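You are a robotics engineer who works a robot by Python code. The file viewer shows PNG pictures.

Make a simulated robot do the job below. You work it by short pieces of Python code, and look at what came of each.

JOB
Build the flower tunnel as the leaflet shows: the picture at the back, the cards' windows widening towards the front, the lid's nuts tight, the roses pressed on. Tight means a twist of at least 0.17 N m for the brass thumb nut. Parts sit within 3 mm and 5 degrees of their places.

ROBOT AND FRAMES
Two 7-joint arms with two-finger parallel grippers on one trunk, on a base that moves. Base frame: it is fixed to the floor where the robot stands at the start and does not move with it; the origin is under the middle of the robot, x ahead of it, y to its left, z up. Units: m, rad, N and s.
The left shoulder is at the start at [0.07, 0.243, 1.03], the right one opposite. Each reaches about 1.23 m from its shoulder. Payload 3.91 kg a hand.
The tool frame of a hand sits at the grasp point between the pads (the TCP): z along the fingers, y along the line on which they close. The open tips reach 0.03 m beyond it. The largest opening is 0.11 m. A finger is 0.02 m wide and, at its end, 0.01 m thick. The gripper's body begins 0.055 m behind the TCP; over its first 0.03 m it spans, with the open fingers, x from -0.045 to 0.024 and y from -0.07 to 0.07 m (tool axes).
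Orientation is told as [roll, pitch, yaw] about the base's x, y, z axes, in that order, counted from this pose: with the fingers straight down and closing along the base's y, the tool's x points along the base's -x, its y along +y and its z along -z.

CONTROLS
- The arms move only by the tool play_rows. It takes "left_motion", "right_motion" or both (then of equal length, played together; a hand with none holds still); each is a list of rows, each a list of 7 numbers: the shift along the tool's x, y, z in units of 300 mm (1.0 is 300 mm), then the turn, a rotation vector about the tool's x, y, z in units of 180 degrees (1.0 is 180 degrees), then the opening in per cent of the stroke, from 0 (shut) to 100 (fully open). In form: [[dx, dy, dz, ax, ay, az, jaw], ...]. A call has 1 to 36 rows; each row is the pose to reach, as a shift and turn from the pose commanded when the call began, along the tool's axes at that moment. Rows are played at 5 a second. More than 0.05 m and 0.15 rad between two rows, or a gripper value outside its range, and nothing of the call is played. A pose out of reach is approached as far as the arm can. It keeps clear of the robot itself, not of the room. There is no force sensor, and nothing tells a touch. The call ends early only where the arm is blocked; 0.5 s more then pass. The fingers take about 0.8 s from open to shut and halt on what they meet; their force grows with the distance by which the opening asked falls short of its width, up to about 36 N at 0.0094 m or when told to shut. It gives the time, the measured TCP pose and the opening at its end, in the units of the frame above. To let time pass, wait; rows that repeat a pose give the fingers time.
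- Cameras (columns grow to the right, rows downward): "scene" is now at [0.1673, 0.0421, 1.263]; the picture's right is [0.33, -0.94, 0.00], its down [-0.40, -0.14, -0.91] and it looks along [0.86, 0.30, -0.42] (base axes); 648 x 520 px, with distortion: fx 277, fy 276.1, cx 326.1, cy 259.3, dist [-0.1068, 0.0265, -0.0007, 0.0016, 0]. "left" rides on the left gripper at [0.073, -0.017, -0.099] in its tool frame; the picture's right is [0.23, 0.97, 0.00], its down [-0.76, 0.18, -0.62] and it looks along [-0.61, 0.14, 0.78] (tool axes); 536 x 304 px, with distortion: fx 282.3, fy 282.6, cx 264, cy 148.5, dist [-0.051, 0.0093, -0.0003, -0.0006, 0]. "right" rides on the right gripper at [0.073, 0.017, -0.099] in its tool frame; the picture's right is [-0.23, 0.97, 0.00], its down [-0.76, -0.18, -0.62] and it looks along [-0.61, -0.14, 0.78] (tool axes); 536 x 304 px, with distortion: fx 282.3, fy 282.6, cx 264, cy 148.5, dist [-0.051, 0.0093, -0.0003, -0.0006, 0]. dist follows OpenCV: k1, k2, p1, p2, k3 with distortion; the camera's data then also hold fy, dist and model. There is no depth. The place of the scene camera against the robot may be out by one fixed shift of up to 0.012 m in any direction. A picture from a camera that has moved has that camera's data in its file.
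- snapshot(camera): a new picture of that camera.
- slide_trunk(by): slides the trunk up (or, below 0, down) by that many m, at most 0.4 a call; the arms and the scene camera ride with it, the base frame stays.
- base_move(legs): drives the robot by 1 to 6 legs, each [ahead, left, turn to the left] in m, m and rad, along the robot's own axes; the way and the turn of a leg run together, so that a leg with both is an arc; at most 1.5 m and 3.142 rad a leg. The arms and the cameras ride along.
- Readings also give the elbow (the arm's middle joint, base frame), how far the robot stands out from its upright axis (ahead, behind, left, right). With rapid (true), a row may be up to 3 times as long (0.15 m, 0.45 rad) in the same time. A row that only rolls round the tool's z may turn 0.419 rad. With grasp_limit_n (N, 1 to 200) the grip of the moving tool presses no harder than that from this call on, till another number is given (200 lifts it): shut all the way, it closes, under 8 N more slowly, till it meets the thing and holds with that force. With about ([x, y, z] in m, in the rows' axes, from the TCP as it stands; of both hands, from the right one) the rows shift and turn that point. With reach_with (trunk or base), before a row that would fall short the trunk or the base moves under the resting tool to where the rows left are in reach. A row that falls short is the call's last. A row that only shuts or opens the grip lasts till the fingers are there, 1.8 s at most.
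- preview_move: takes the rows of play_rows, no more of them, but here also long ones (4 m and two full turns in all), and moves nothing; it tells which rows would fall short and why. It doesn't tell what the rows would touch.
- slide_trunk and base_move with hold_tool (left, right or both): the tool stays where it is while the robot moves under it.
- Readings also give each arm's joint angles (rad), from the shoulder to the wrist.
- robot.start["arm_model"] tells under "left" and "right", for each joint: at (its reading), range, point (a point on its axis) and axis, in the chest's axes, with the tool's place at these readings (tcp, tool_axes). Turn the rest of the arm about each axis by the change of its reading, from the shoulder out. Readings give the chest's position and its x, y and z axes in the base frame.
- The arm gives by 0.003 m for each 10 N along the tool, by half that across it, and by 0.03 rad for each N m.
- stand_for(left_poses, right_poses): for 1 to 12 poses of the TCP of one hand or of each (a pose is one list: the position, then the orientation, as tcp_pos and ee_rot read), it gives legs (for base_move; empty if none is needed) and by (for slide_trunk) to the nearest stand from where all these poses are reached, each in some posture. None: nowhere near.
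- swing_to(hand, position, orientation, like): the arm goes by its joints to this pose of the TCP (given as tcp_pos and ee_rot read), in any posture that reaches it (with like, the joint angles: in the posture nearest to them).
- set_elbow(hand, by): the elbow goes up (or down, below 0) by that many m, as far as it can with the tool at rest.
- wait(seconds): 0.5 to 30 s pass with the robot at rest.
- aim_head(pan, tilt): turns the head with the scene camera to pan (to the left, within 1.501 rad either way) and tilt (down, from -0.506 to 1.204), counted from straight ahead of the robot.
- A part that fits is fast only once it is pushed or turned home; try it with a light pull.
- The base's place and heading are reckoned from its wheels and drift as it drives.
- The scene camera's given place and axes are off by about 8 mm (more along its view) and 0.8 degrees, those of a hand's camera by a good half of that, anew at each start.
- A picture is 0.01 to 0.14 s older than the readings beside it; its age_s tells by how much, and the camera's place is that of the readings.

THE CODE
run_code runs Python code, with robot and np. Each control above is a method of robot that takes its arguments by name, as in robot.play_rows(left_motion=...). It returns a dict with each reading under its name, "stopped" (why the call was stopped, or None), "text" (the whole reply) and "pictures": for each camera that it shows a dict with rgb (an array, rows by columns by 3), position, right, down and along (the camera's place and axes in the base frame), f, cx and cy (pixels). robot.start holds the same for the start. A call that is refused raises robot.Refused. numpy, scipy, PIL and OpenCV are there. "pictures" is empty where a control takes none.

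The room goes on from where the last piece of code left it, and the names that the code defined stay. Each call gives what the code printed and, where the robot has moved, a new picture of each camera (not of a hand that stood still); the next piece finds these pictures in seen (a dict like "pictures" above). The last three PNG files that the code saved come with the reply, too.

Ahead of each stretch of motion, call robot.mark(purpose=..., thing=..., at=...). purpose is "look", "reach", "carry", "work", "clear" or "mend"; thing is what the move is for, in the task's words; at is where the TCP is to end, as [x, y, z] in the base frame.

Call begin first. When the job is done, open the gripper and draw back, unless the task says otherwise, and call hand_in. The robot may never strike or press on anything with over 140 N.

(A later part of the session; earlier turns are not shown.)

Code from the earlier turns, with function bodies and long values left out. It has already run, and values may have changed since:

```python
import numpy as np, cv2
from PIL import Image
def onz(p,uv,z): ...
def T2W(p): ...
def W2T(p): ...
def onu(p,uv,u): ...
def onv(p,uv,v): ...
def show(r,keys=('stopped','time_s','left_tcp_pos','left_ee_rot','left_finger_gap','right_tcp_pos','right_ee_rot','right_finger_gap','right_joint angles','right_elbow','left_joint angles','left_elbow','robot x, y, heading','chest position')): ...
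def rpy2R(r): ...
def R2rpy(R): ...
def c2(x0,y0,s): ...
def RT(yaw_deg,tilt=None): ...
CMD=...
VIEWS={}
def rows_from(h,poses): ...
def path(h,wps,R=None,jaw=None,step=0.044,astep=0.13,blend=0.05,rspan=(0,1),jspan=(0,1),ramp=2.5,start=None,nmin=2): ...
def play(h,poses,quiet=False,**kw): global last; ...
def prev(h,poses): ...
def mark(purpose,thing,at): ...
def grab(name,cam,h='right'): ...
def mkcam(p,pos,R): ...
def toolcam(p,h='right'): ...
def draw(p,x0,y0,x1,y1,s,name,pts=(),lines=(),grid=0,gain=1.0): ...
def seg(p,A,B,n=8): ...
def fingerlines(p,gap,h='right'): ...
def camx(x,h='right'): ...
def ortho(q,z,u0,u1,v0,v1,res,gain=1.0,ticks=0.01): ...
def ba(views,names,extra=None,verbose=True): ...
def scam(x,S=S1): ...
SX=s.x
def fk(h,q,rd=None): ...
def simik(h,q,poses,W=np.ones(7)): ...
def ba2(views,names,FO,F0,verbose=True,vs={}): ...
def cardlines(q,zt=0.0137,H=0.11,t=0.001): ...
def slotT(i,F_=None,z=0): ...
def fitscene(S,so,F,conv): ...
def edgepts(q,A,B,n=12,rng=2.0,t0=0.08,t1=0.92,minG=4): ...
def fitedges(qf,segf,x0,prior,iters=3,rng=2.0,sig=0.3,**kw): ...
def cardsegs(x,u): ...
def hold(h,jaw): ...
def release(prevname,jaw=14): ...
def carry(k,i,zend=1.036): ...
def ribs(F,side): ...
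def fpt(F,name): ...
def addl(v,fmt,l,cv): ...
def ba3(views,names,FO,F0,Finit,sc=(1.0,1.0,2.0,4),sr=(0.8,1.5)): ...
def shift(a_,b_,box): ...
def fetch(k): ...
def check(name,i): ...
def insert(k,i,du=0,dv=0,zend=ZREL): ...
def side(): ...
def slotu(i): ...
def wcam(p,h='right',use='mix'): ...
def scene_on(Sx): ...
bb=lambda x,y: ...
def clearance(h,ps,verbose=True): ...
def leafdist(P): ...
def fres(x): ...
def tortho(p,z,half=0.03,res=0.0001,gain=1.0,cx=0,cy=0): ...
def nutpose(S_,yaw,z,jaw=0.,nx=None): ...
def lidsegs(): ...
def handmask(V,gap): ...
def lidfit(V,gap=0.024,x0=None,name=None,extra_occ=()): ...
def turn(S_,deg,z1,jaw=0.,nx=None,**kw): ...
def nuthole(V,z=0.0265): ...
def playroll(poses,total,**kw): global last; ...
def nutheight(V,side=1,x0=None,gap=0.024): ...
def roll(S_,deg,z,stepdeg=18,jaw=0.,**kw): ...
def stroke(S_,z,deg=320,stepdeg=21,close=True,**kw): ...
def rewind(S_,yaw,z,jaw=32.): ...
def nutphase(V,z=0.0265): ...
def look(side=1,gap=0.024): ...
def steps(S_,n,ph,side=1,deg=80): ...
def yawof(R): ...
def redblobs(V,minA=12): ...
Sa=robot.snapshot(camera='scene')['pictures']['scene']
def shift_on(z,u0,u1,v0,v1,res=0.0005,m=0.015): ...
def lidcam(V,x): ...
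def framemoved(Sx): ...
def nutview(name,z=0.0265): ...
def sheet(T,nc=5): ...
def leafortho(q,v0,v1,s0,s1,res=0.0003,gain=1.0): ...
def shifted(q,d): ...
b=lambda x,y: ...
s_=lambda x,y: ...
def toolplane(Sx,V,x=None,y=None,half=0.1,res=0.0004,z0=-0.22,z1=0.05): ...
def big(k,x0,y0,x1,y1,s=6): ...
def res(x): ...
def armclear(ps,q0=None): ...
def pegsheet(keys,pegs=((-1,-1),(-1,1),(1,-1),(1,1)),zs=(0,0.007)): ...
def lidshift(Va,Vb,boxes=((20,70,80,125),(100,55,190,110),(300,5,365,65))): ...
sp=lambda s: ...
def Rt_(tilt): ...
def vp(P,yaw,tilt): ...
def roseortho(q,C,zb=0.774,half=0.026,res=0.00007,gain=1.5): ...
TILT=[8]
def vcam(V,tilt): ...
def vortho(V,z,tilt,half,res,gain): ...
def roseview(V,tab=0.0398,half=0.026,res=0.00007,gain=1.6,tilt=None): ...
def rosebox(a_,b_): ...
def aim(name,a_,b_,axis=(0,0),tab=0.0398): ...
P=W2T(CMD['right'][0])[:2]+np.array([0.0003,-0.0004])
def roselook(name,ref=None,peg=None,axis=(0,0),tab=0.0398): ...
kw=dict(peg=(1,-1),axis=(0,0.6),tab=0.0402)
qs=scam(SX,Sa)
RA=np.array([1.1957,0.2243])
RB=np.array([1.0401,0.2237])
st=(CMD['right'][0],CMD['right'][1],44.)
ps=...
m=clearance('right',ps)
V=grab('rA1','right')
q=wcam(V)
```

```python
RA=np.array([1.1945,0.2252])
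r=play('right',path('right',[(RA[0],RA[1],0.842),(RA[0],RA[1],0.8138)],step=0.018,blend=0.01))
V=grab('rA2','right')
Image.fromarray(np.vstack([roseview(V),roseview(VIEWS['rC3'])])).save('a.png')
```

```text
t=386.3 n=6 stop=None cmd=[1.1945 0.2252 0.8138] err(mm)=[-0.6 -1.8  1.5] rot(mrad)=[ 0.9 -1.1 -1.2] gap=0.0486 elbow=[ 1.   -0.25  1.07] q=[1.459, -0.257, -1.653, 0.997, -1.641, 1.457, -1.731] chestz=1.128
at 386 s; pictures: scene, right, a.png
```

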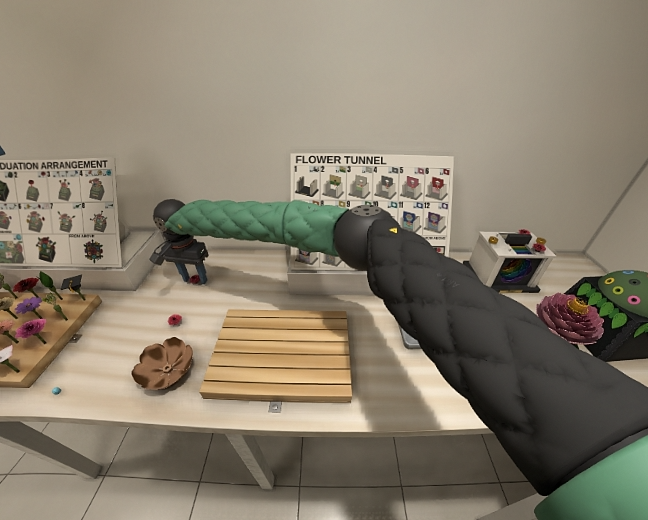

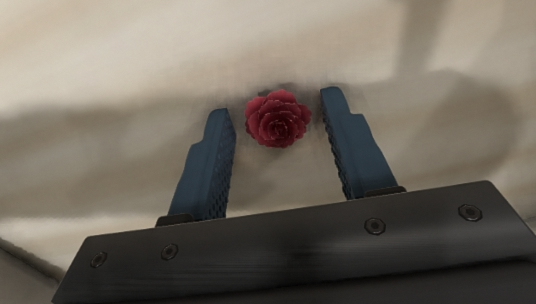

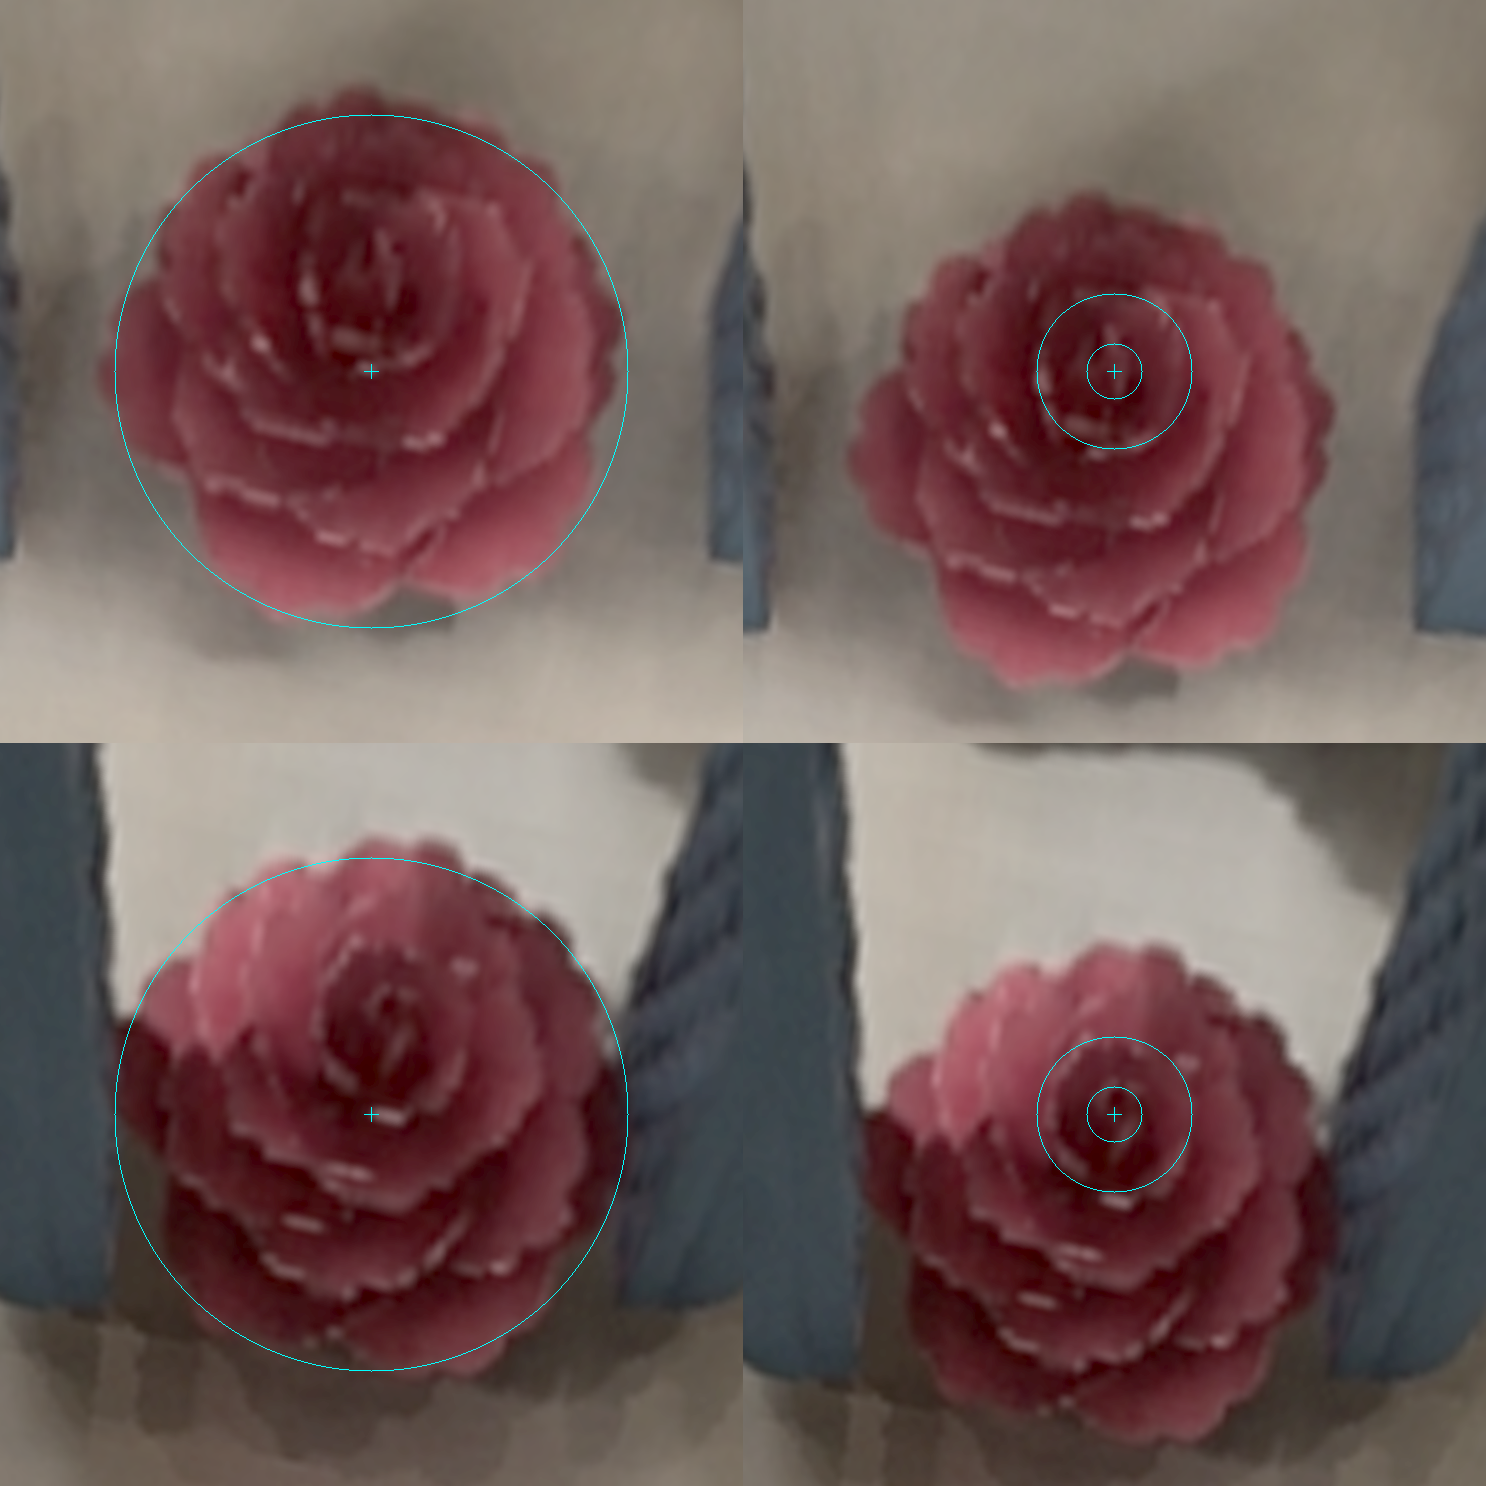

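```python
r=play('right',hold('right',0),grasp_limit_n=16)
V=grab('rA3','right');roseview(V)
assert 0.032<r['right_finger_gap']<0.037
PBL=np.array([1.2653,-0.6666])
ps=path('right',[(RA[0],RA[1],0.92),(1.10,-0.08,0.98),(1.12,-0.56,1.02),(PBL[0],PBL[1],1.015),(PBL[0],PBL[1],0.987)],blend=[0.05,0.12,0.08,0.025])
print(len(ps));m=clearance('right',ps);assert m[:,:2].min()>0.04
mark('carry','third rose',(PBL[0],PBL[1],0.945))
r=play('right',ps)
V=grab('rA4','right')
Image.fromarray(np.vstack([roseview(V),roseview(VIEWS['rA3'])])).save('b.png')
OCC=[rosebox(-1,-1),rosebox(1,-1)]
d=aim('rA4',1,1,(0.3,0.6))
Image.fromarray(pegsheet([('rA4',0.036)],pegs=((1,1),(-1,1)))).save('c.png')
```

```text
t=387.7 n=1 stop=None cmd=[1.1945 0.2252 0.8138] err(mm)=[-0.5 -1.2  1.8] rot(mrad)=[-3.7  2.5 -2.2] gap=0.0353 elbow=[ 1.   -0.24  1.07] q=[1.459, -0.26, -1.653, 0.99, -1.637, 1.463, -1.737] chestz=1.128
28
min clear: forearm-leaflet, hand-leaflet, elbow-wall, hand-backwall, lowest forearm [0.114 0.055 0.138 0.048 0.972] q end [ 1.6   1.03 -1.52  1.5  -1.56  1.64 -2.53] q2min -0.28 q7 -2.53 -1.55
t=394.5 n=28 stop=None cmd=[ 1.2653 -0.6666  0.987 ] err(mm)=[-0.2 -1.7 -0.5] rot(mrad)=[-1.3 -1.8 -0.2] gap=0.0353 elbow=[ 0.8  -0.87  1.14] q=[1.607, 1.042, -1.515, 1.522, -1.562, 1.651, -2.515] chestz=1.1268
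lid [ 0.3 -2.5  1.2 -0.4 -0.5 -4. ] n 45 foot-peg mm [ 0.3  0.8 41.6]
at 395 s; pictures: scene, right, b.png, a.png, c.png
```

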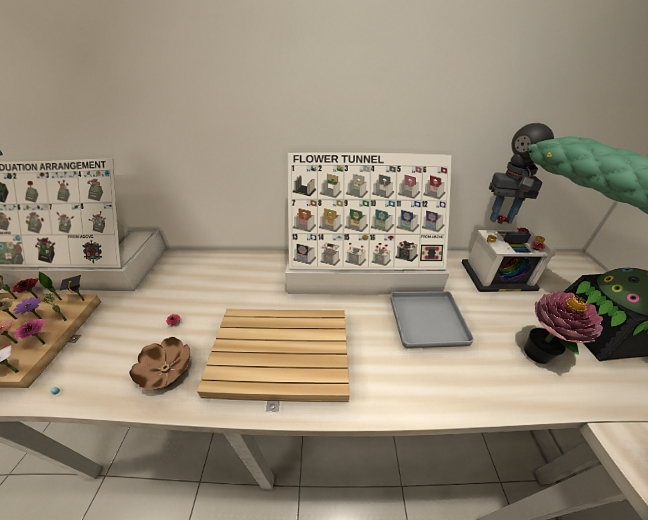

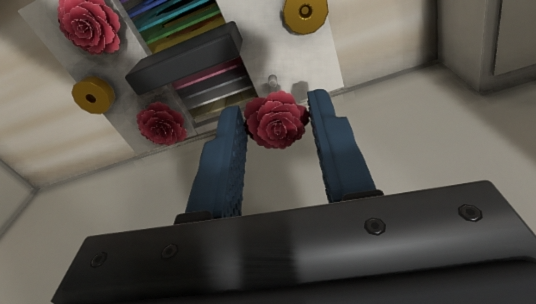

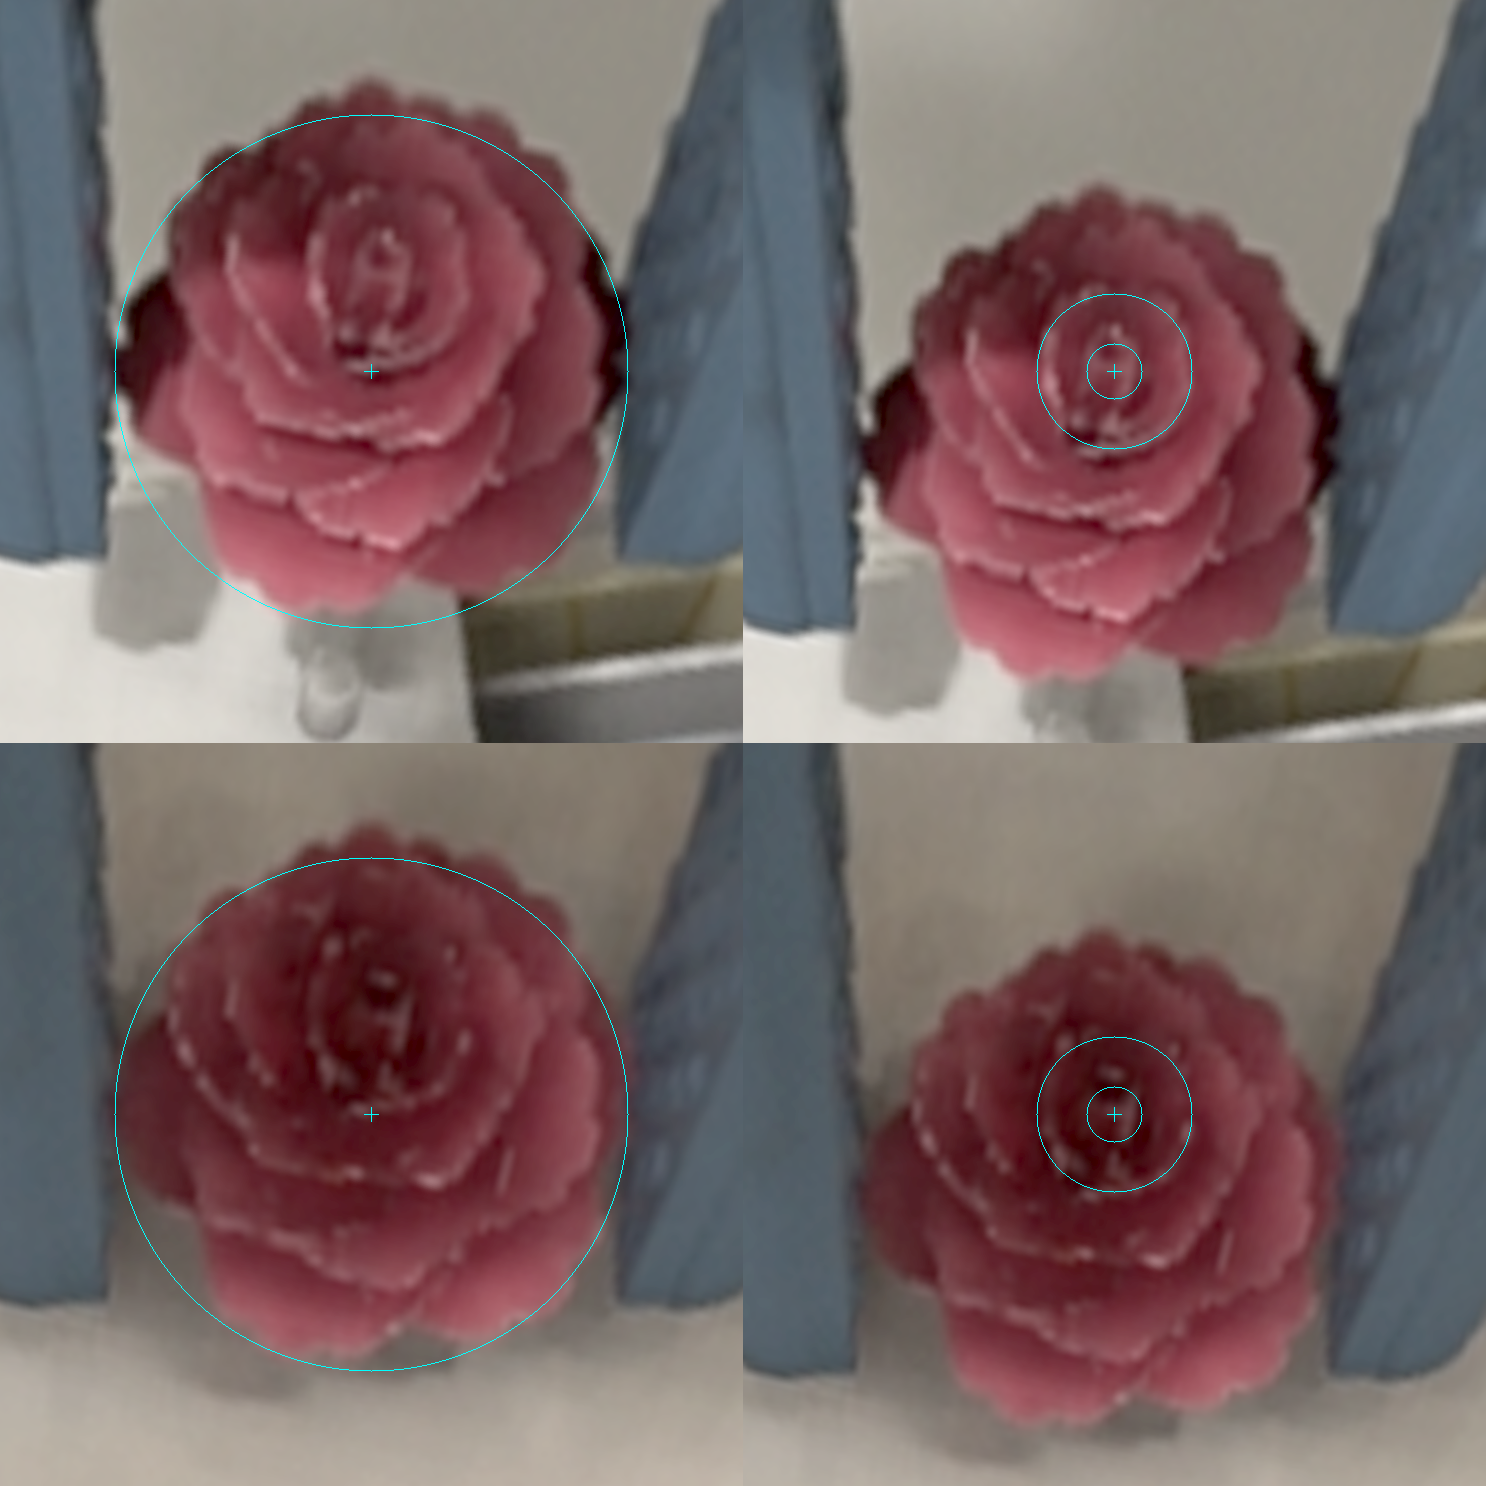

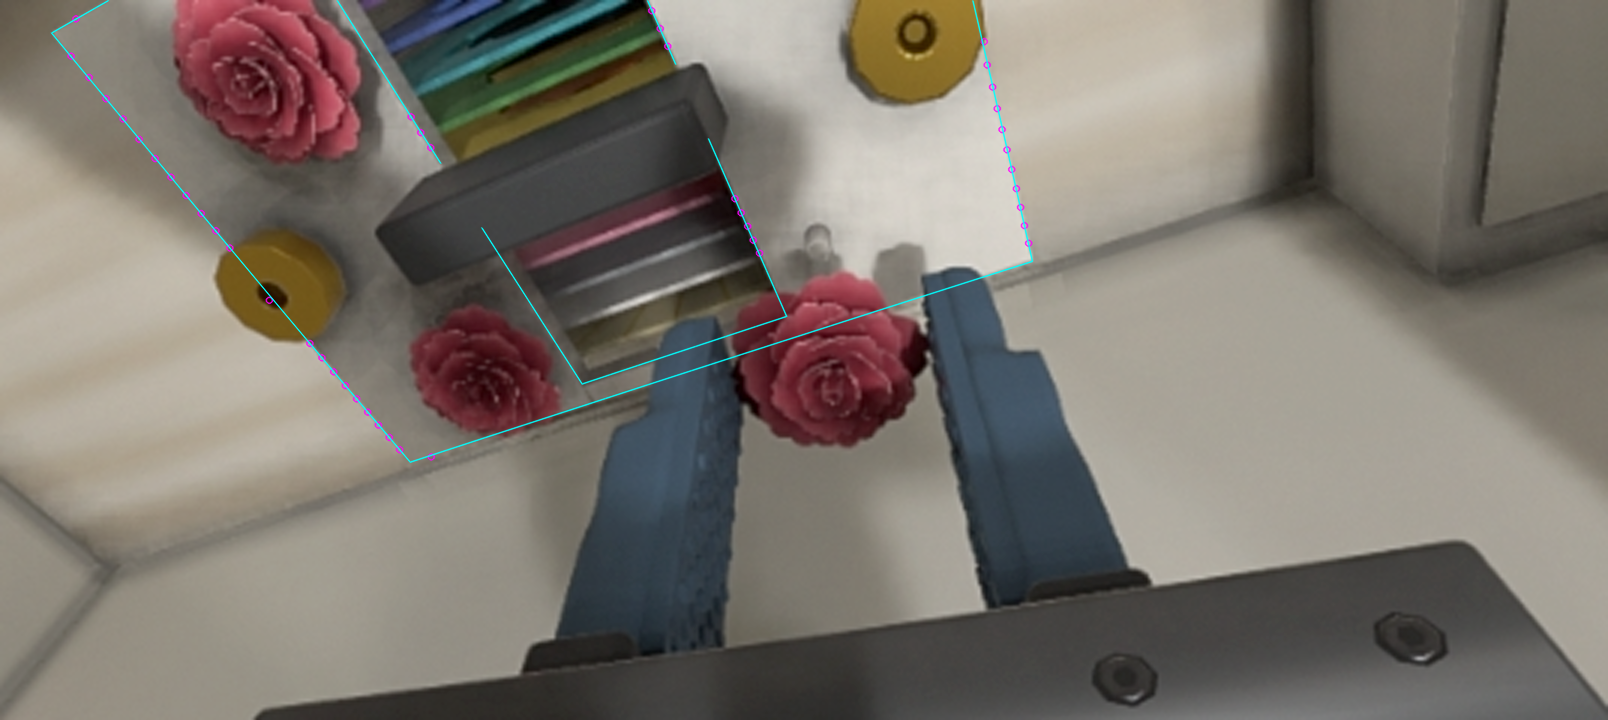

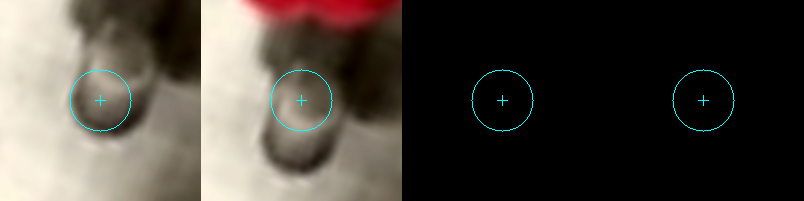

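```python
P=W2T(CMD['right'][0])[:2]+np.array([-0.0002,-0.0010])
r=play('right',path('right',[(P[0],P[1],0.97),(P[0],P[1],0.9485)],step=0.009,blend=0.005))
kw=dict(peg=(1,1),axis=(-0.1,0.5),tab=0.0398)
V,d=roselook('rA5','rA4',**kw)
```

```text
t=396.3 n=7 stop=None cmd=[ 1.2651 -0.6676  0.9485] err(mm)=[-0.9 -0.7  1. ] rot(mrad)=[-1.   0.1 -0.2] gap=0.0353 elbow=[ 0.8  -0.87  1.13] q=[1.562, 1.045, -1.524, 1.527, -1.58, 1.606, -2.515] chestz=1.1268
lid [-0.  -2.2  0.9 -3.8 -5.4 -1.4] n 36 foot-peg mm [ 0.5 -0.2  4.1]
  err [ 0.   0.5 -0.3] frame (array([-1.  ,  0.25]), 0.98)
  rose shift in grip x,y mm 0.07 0.07 0.964
at 396 s; pictures: scene, right, a.png
```

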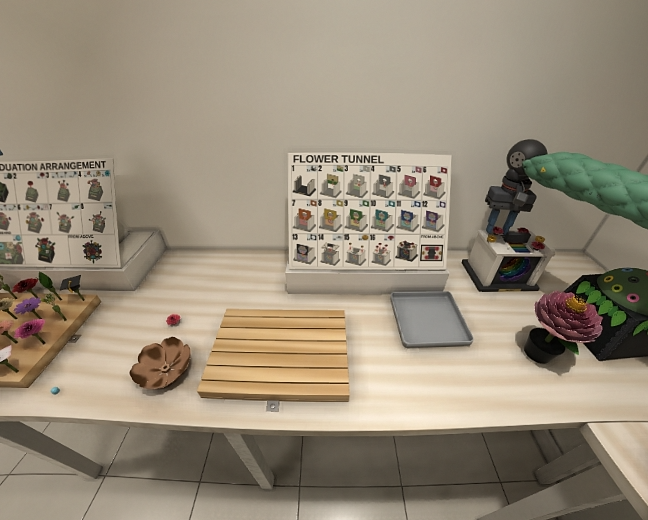

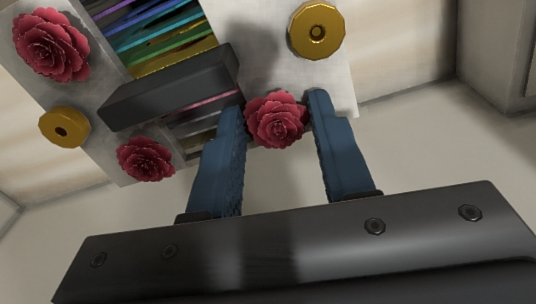

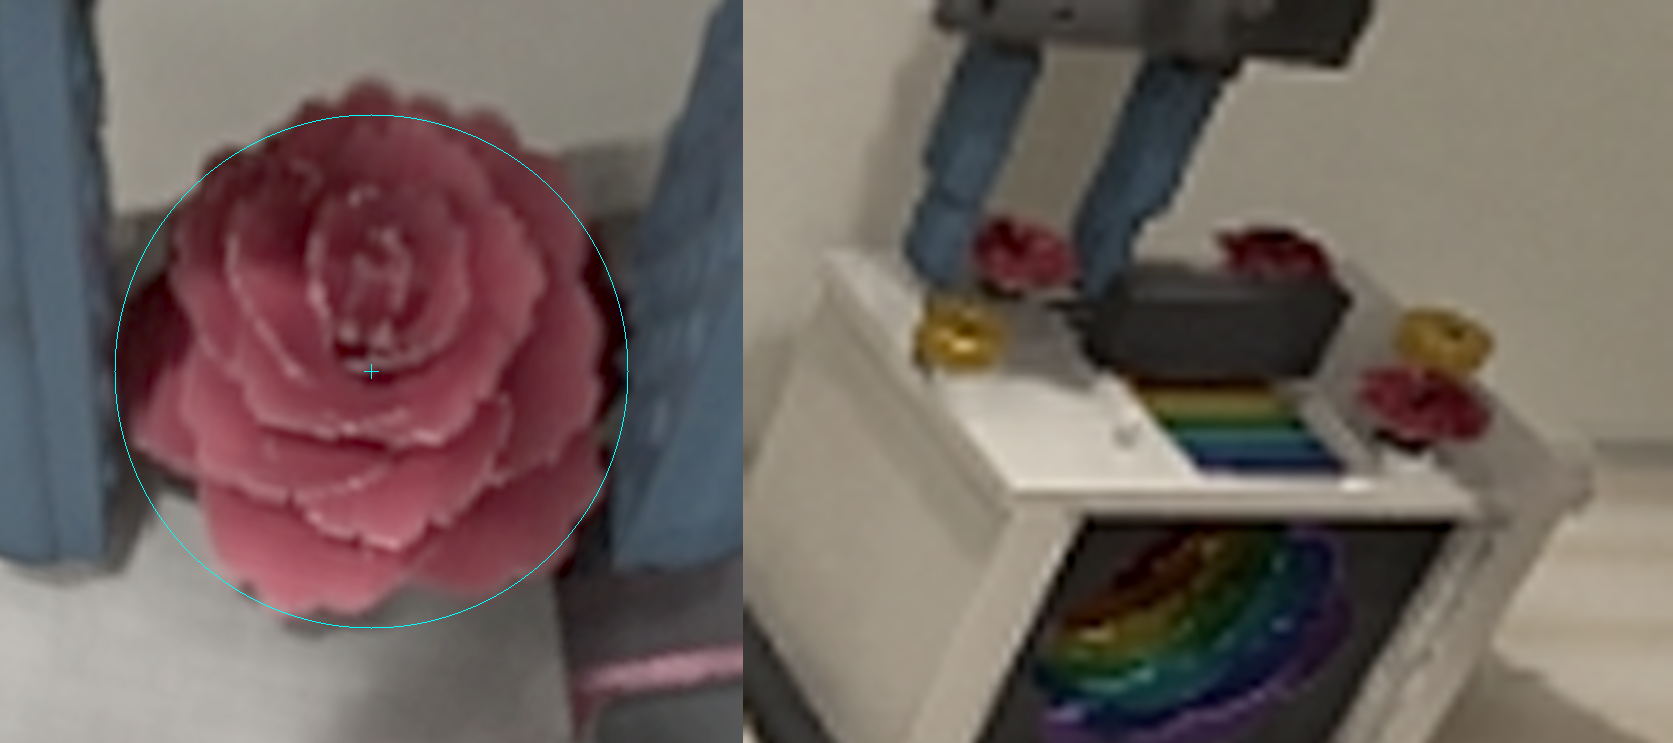

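```python
mark('work','third rose',(P[0],P[1],0.9385))
r=play('right',path('right',[(P[0],P[1],0.9385)],step=0.003,ramp=1),grasp_limit_n=30)
V,d=roselook('rA6','rA5',**kw);zstop=r['right_tcp_pos'][2];print('stop reading',zstop,'over pick',zstop-VIEWS['rA3']['tcp'][2],'| first',0.9469-VIEWS['rC3']['tcp'][2],'second',0.9471-VIEWS['rD3']['tcp'][2])
```

```text
t=397.4 n=5 stop=None cmd=[ 1.2651 -0.6676  0.9385] err(mm)=[-2.6 -0.7  9.2] rot(mrad)=[ 0.4  3.  -1.2] gap=0.0348 elbow=[ 0.8  -0.87  1.12] q=[1.557, 1.044, -1.522, 1.52, -1.578, 1.604, -2.519] chestz=1.1258
lid [-0.3 -2.4  0.8 -1.3 -1.1 -5.7] n 34 foot-peg mm [-0.3  0.2  2.3]
  err [-1.7  0.5  7.9] frame (array([-0.5 ,  0.75]), 0.984)
  rose shift in grip x,y mm -0.07 -0.07 0.99
stop reading 0.9477 over pick 0.1321 | first 0.13269999999999993 second 0.1332000000000001
at 397 s; pictures: scene, a.png
```

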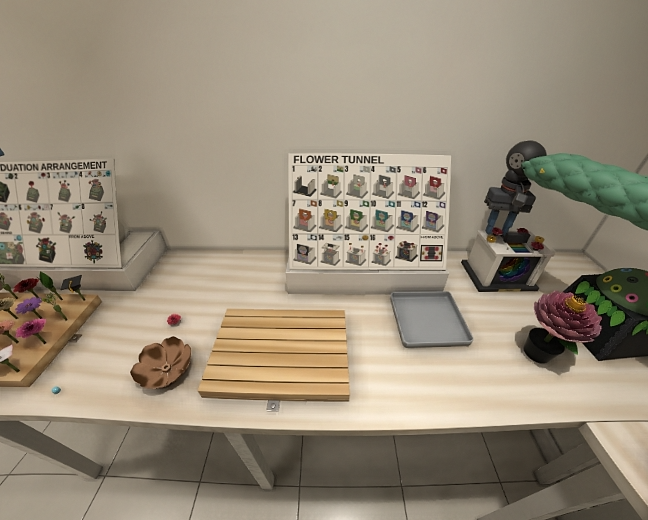

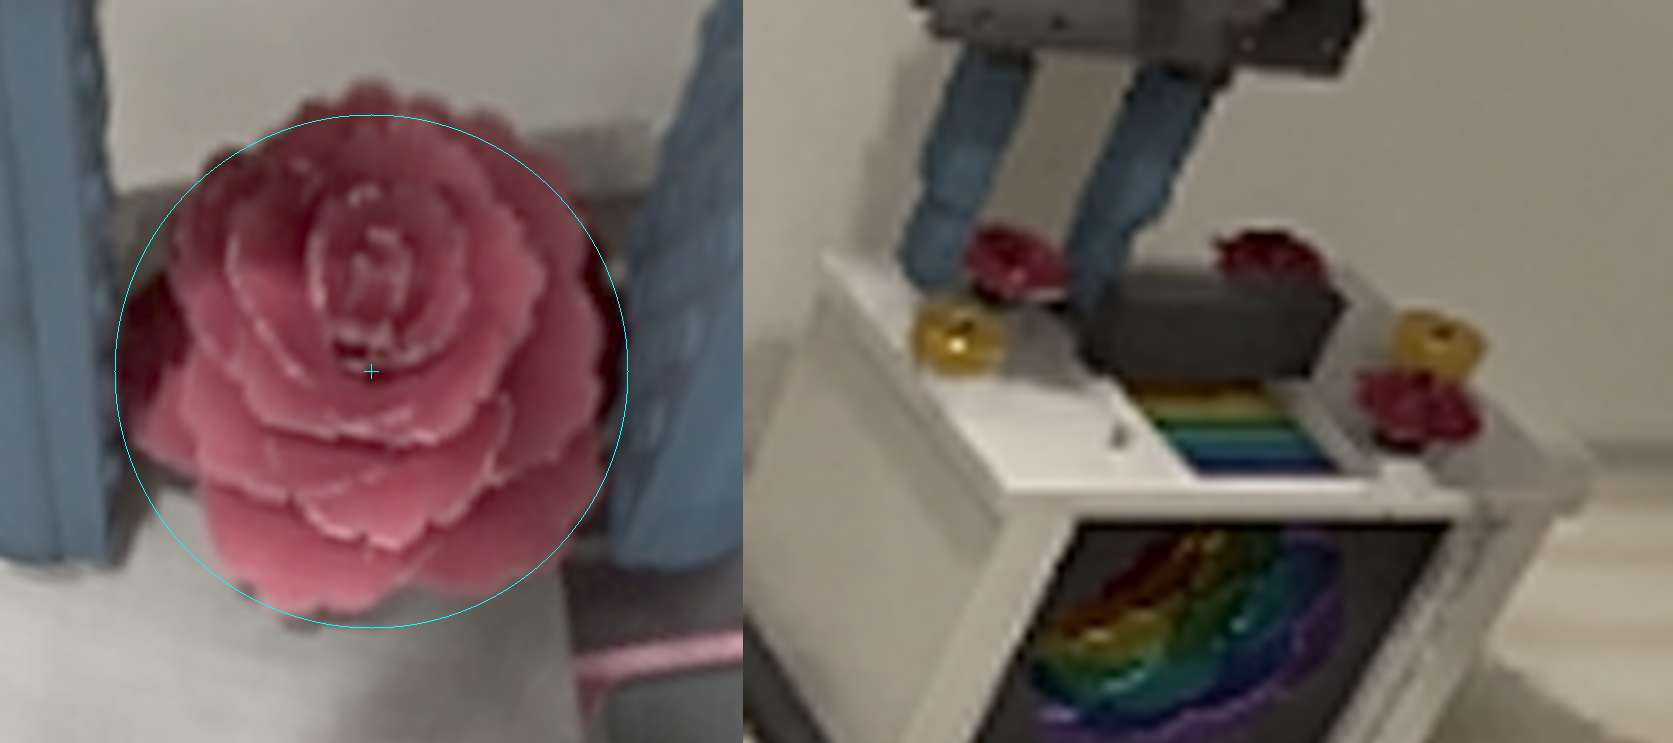

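```python
r=play('right',path('right',[(P[0],P[1],0.9477)],step=0.004,ramp=1))
V,d7=roselook('rA7','rA6',**kw)
print('rise under pull',round(d7[2]-d[2],2),round((r['right_tcp_pos'][2]-zstop)*1e3,2))
if d7[2]-d[2]<0.5 and r['right_tcp_pos'][2]-zstop<0.0007:
    st=(CMD['right'][0],CMD['right'][1],44.)
    ps=path('right',[(P[0],P[1],1.005),(1.11,-0.55,1.015),(1.06,-0.08,0.96),(RB[0],RB[1],0.925),(RB[0],RB[1],0.868)],jaw=44,blend=[0.03,0.08,0.12,0.05],start=st)
    print(len(ps));m=clearance('right',ps);assert m[:,:2].min()>0.04
    mark('clear','third rose',(P[0],P[1],1.0))
    r=play('right',hold('right',44),quiet=True)
    V,d8=roselook('rA8',None,**kw);print('hand sprang up',round(d8[2]-d7[2],2))
    Image.fromarray(np.hstack([roseview(VIEWS['rA7'])[:,:743],roseview(V)[:,:743]])).save('b.png')
    mark('reach','fourth rose',(RB[0],RB[1],0.8135))
    r=play('right',ps)
    V=grab('rB1','right');q=wcam(V)
    Image.fromarray(roseortho(q,RB)).save('a.png')
```

```text
t=398.7 n=4 stop=None cmd=[ 1.2651 -0.6676  0.9477] err(mm)=[-1.  -1.8 -0.6] rot(mrad)=[ 0.7  5.  -1.2] gap=0.0348 elbow=[ 0.8  -0.87  1.13] q=[1.559, 1.044, -1.52, 1.524, -1.578, 1.609, -2.517] chestz=1.1259
lid [  0.3  -2.8   1.2  -0.7  -1.5 -10.5] n 34 foot-peg mm [-0.4  0.2  2.3]
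  err [-0.1 -0.6 -1.9] frame (array([-1.,  0.]), 0.981)
  rose shift in grip x,y mm 0.0 0.0 0.998
rise under pull -0.08 -0.6
27
min clear: forearm-leaflet, hand-leaflet, elbow-wall, hand-backwall, lowest forearm [0.134 0.055 0.133 0.048 1.   ] q end [ 1.5  -0.2  -1.63  1.37 -1.64  1.52 -1.41] q2min -0.2 q7 -2.52 -1.39
lid [ 0.3 -2.8  0.2 -5.8 -4.5 -5.6] n 35 foot-peg mm [-0.1 -0.3  4. ]
  err [-0.5 -1.3 -0.7] frame (array([-1.,  0.]), 0.98)
hand sprang up 1.69
t=405.5 n=27 stop=None cmd=[1.0401 0.2237 0.868 ] err(mm)=[-1.  -0.1  0.4] rot(mrad)=[ 1.6 -3.3 -1.2] gap=0.049 elbow=[ 1.02 -0.28  1.1 ] q=[1.51, -0.183, -1.628, 1.424, -1.635, 1.51, -1.384] chestz=1.1301
at 406 s; pictures: scene, right, b.png, a.png
```

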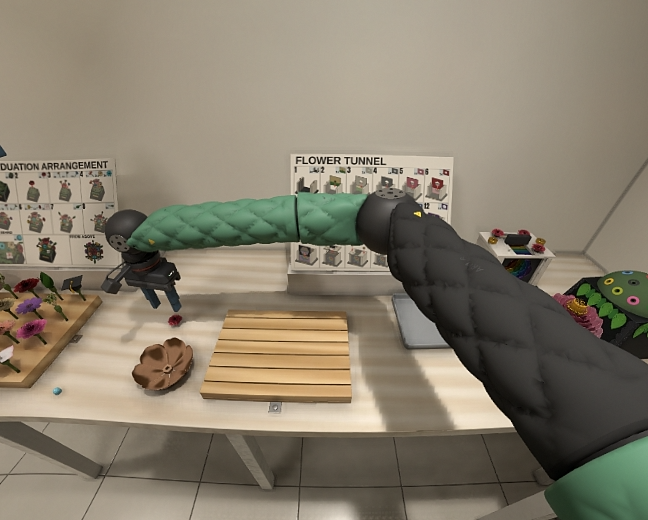

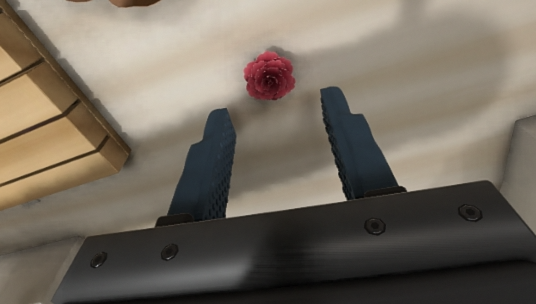

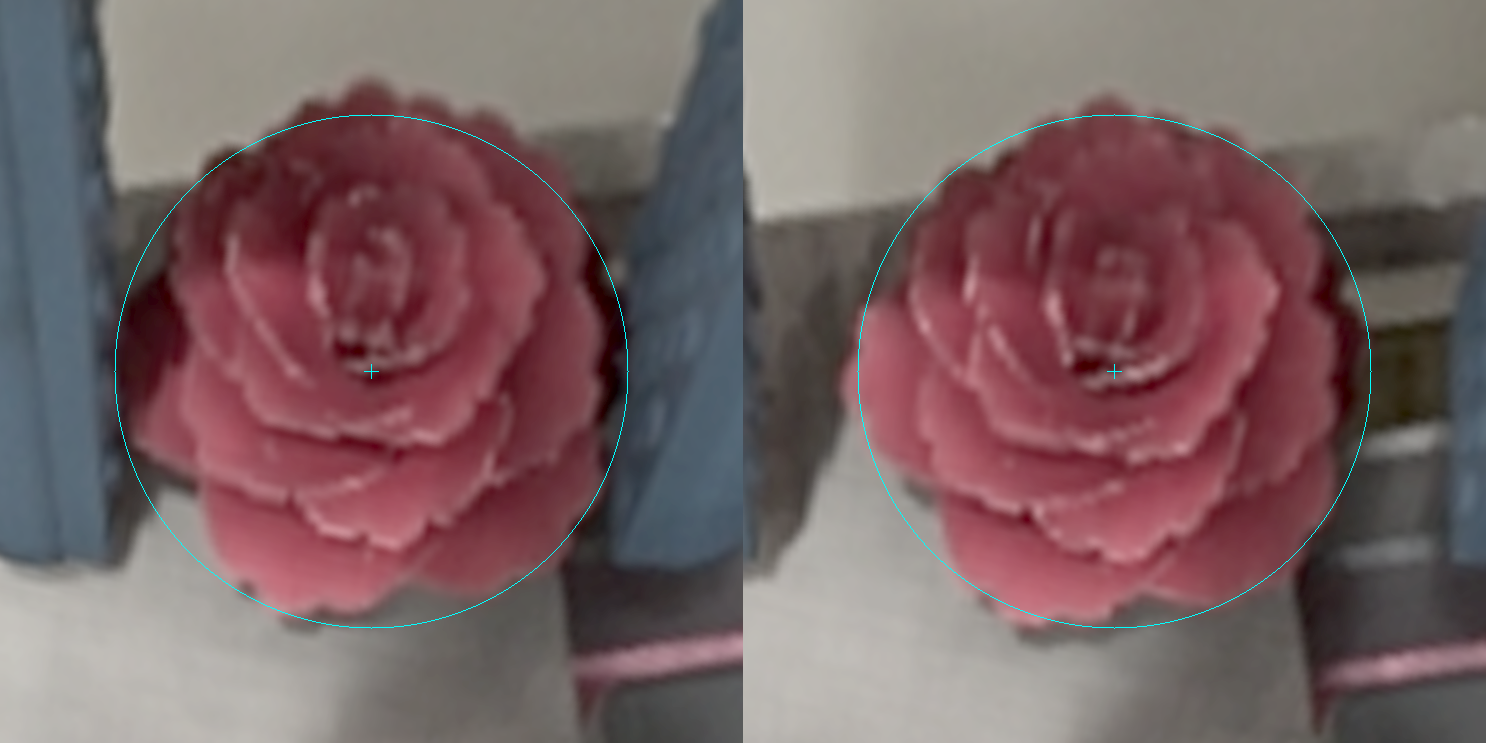

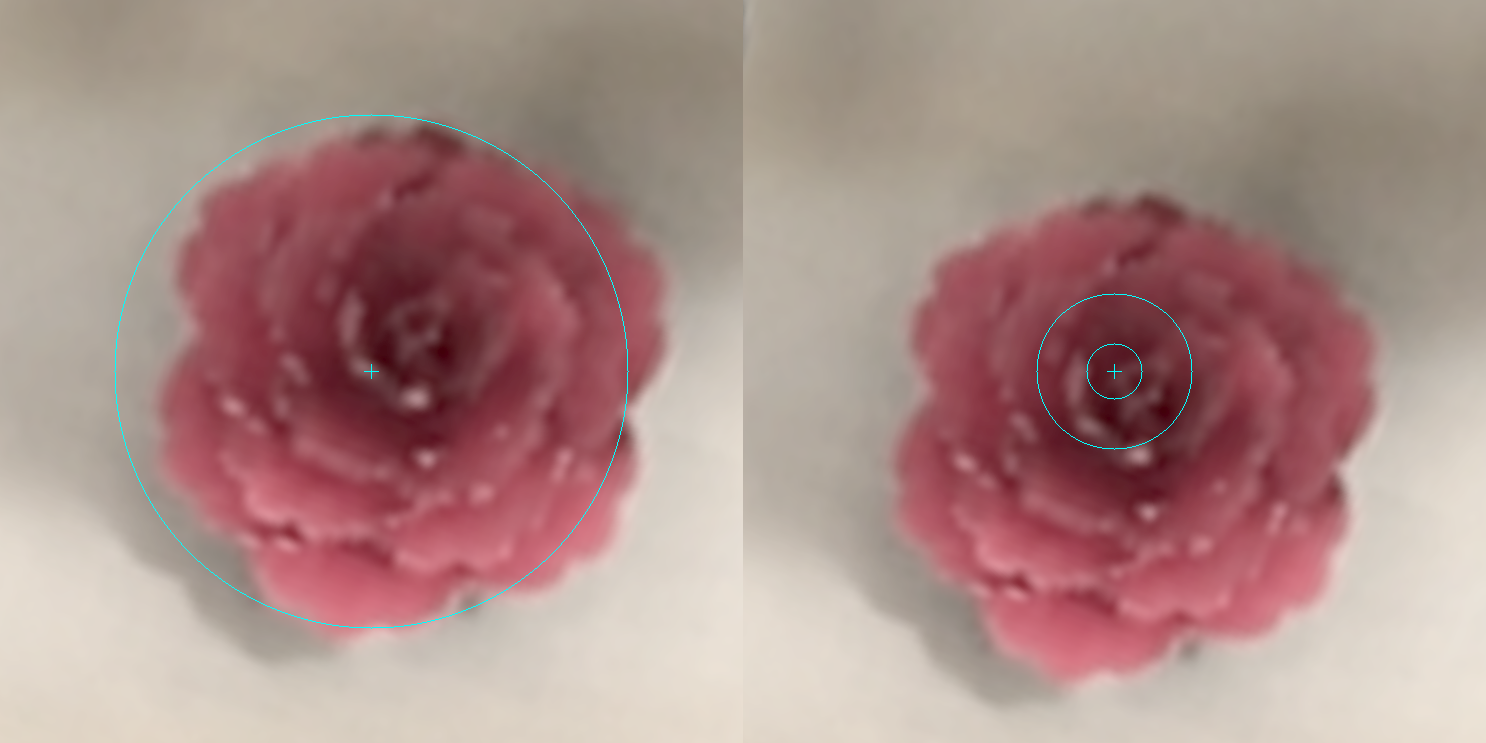

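```python
RB=np.array([1.0391,0.2215])
r=play('right',path('right',[(RB[0],RB[1],0.842),(RB[0],RB[1],0.8135)],R=RT(10),step=0.018,blend=0.01,rspan=(0,0.7)))
V=grab('rB2','right')
Image.fromarray(np.vstack([roseview(V),roseview(VIEWS['rA3'])])).save('a.png')
```

```text
t=407.1 n=6 stop=None cmd=[1.0391 0.2215 0.8135] err(mm)=[-1.3 -0.8 -0.9] rot(mrad)=[-4.5  2.3 -3.3] gap=0.049 elbow=[ 1.01 -0.28  1.07] q=[1.463, -0.185, -1.684, 1.407, -1.667, 1.459, -1.703] chestz=1.1301
at 407 s; pictures: scene, right, a.png
```

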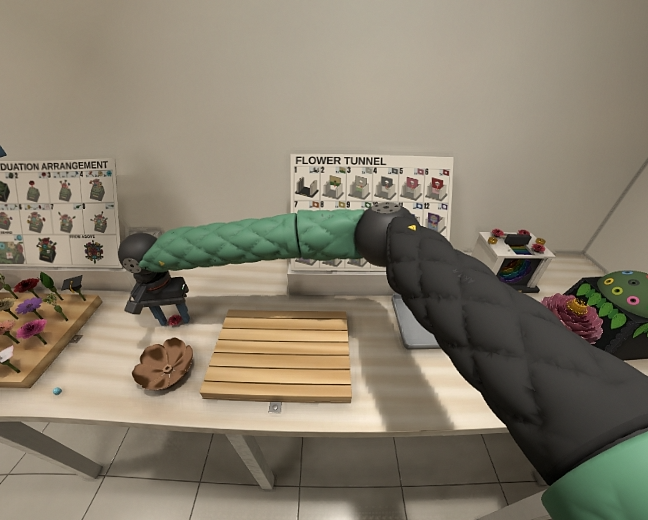

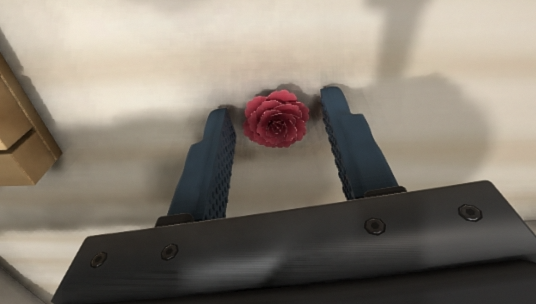

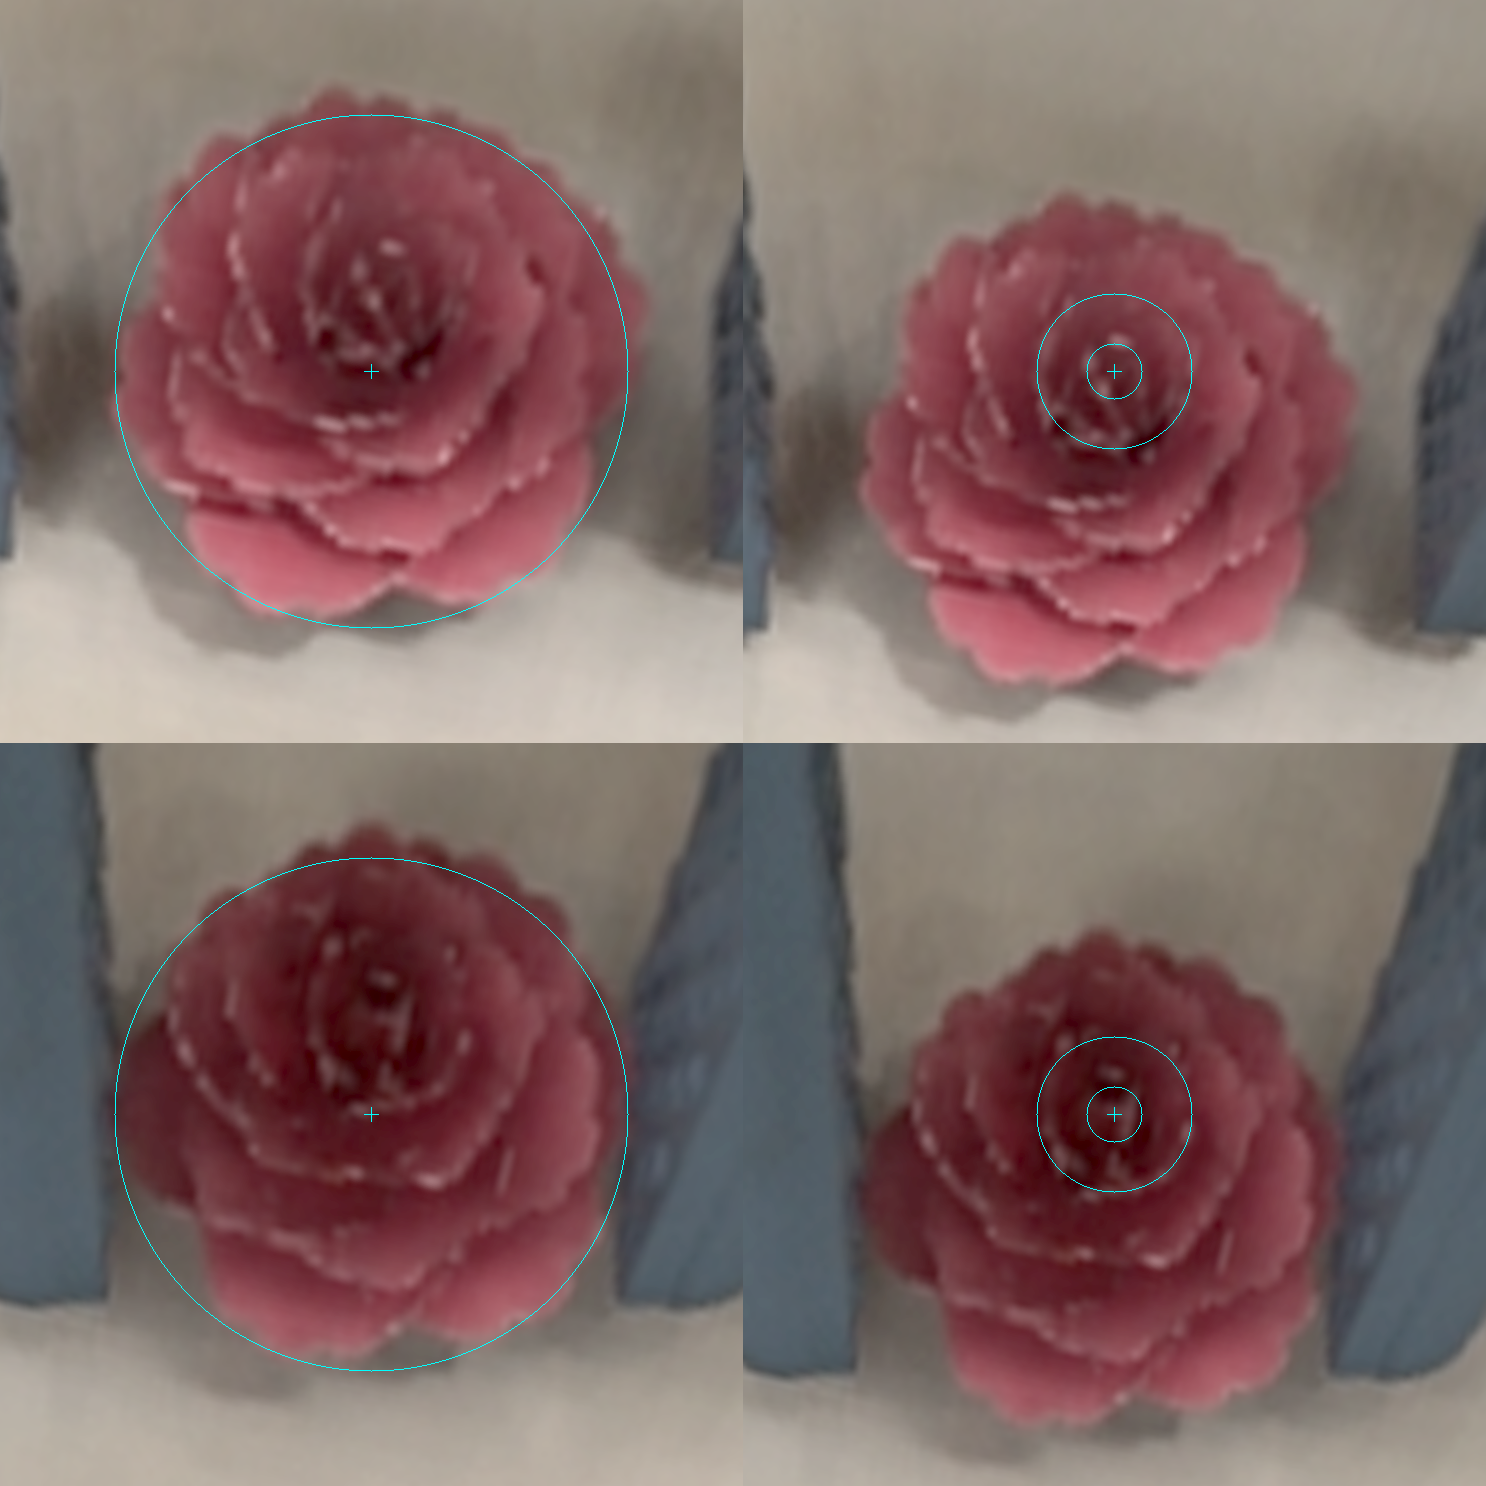

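```python
p=T2W([RB[0]-0.0007,RB[1]-0.0003,0.8147])
r=play('right',[(p,RT(10),44.),(p,RT(10),0.)],grasp_limit_n=16)
V=grab('rB3','right');tabB=0.0398+(r['right_tcp_pos'][2]-VIEWS['rC3']['tcp'][2]);print(tabB)
Image.fromarray(np.vstack([roseview(V,tab=tabB),roseview(VIEWS['rA3'],tab=0.041)])).save('a.png')
```

```text
t=408.6 n=2 stop=None cmd=[1.0384 0.2212 0.8147] err(mm)=[-1.5 -2.3  2.2] rot(mrad)=[-1.  -0.2  2.7] gap=0.0351 elbow=[ 1.01 -0.28  1.08] q=[1.466, -0.183, -1.682, 1.412, -1.667, 1.457, -1.707] chestz=1.1302
0.04249999999999993
at 409 s; pictures: scene, right, a.png
```

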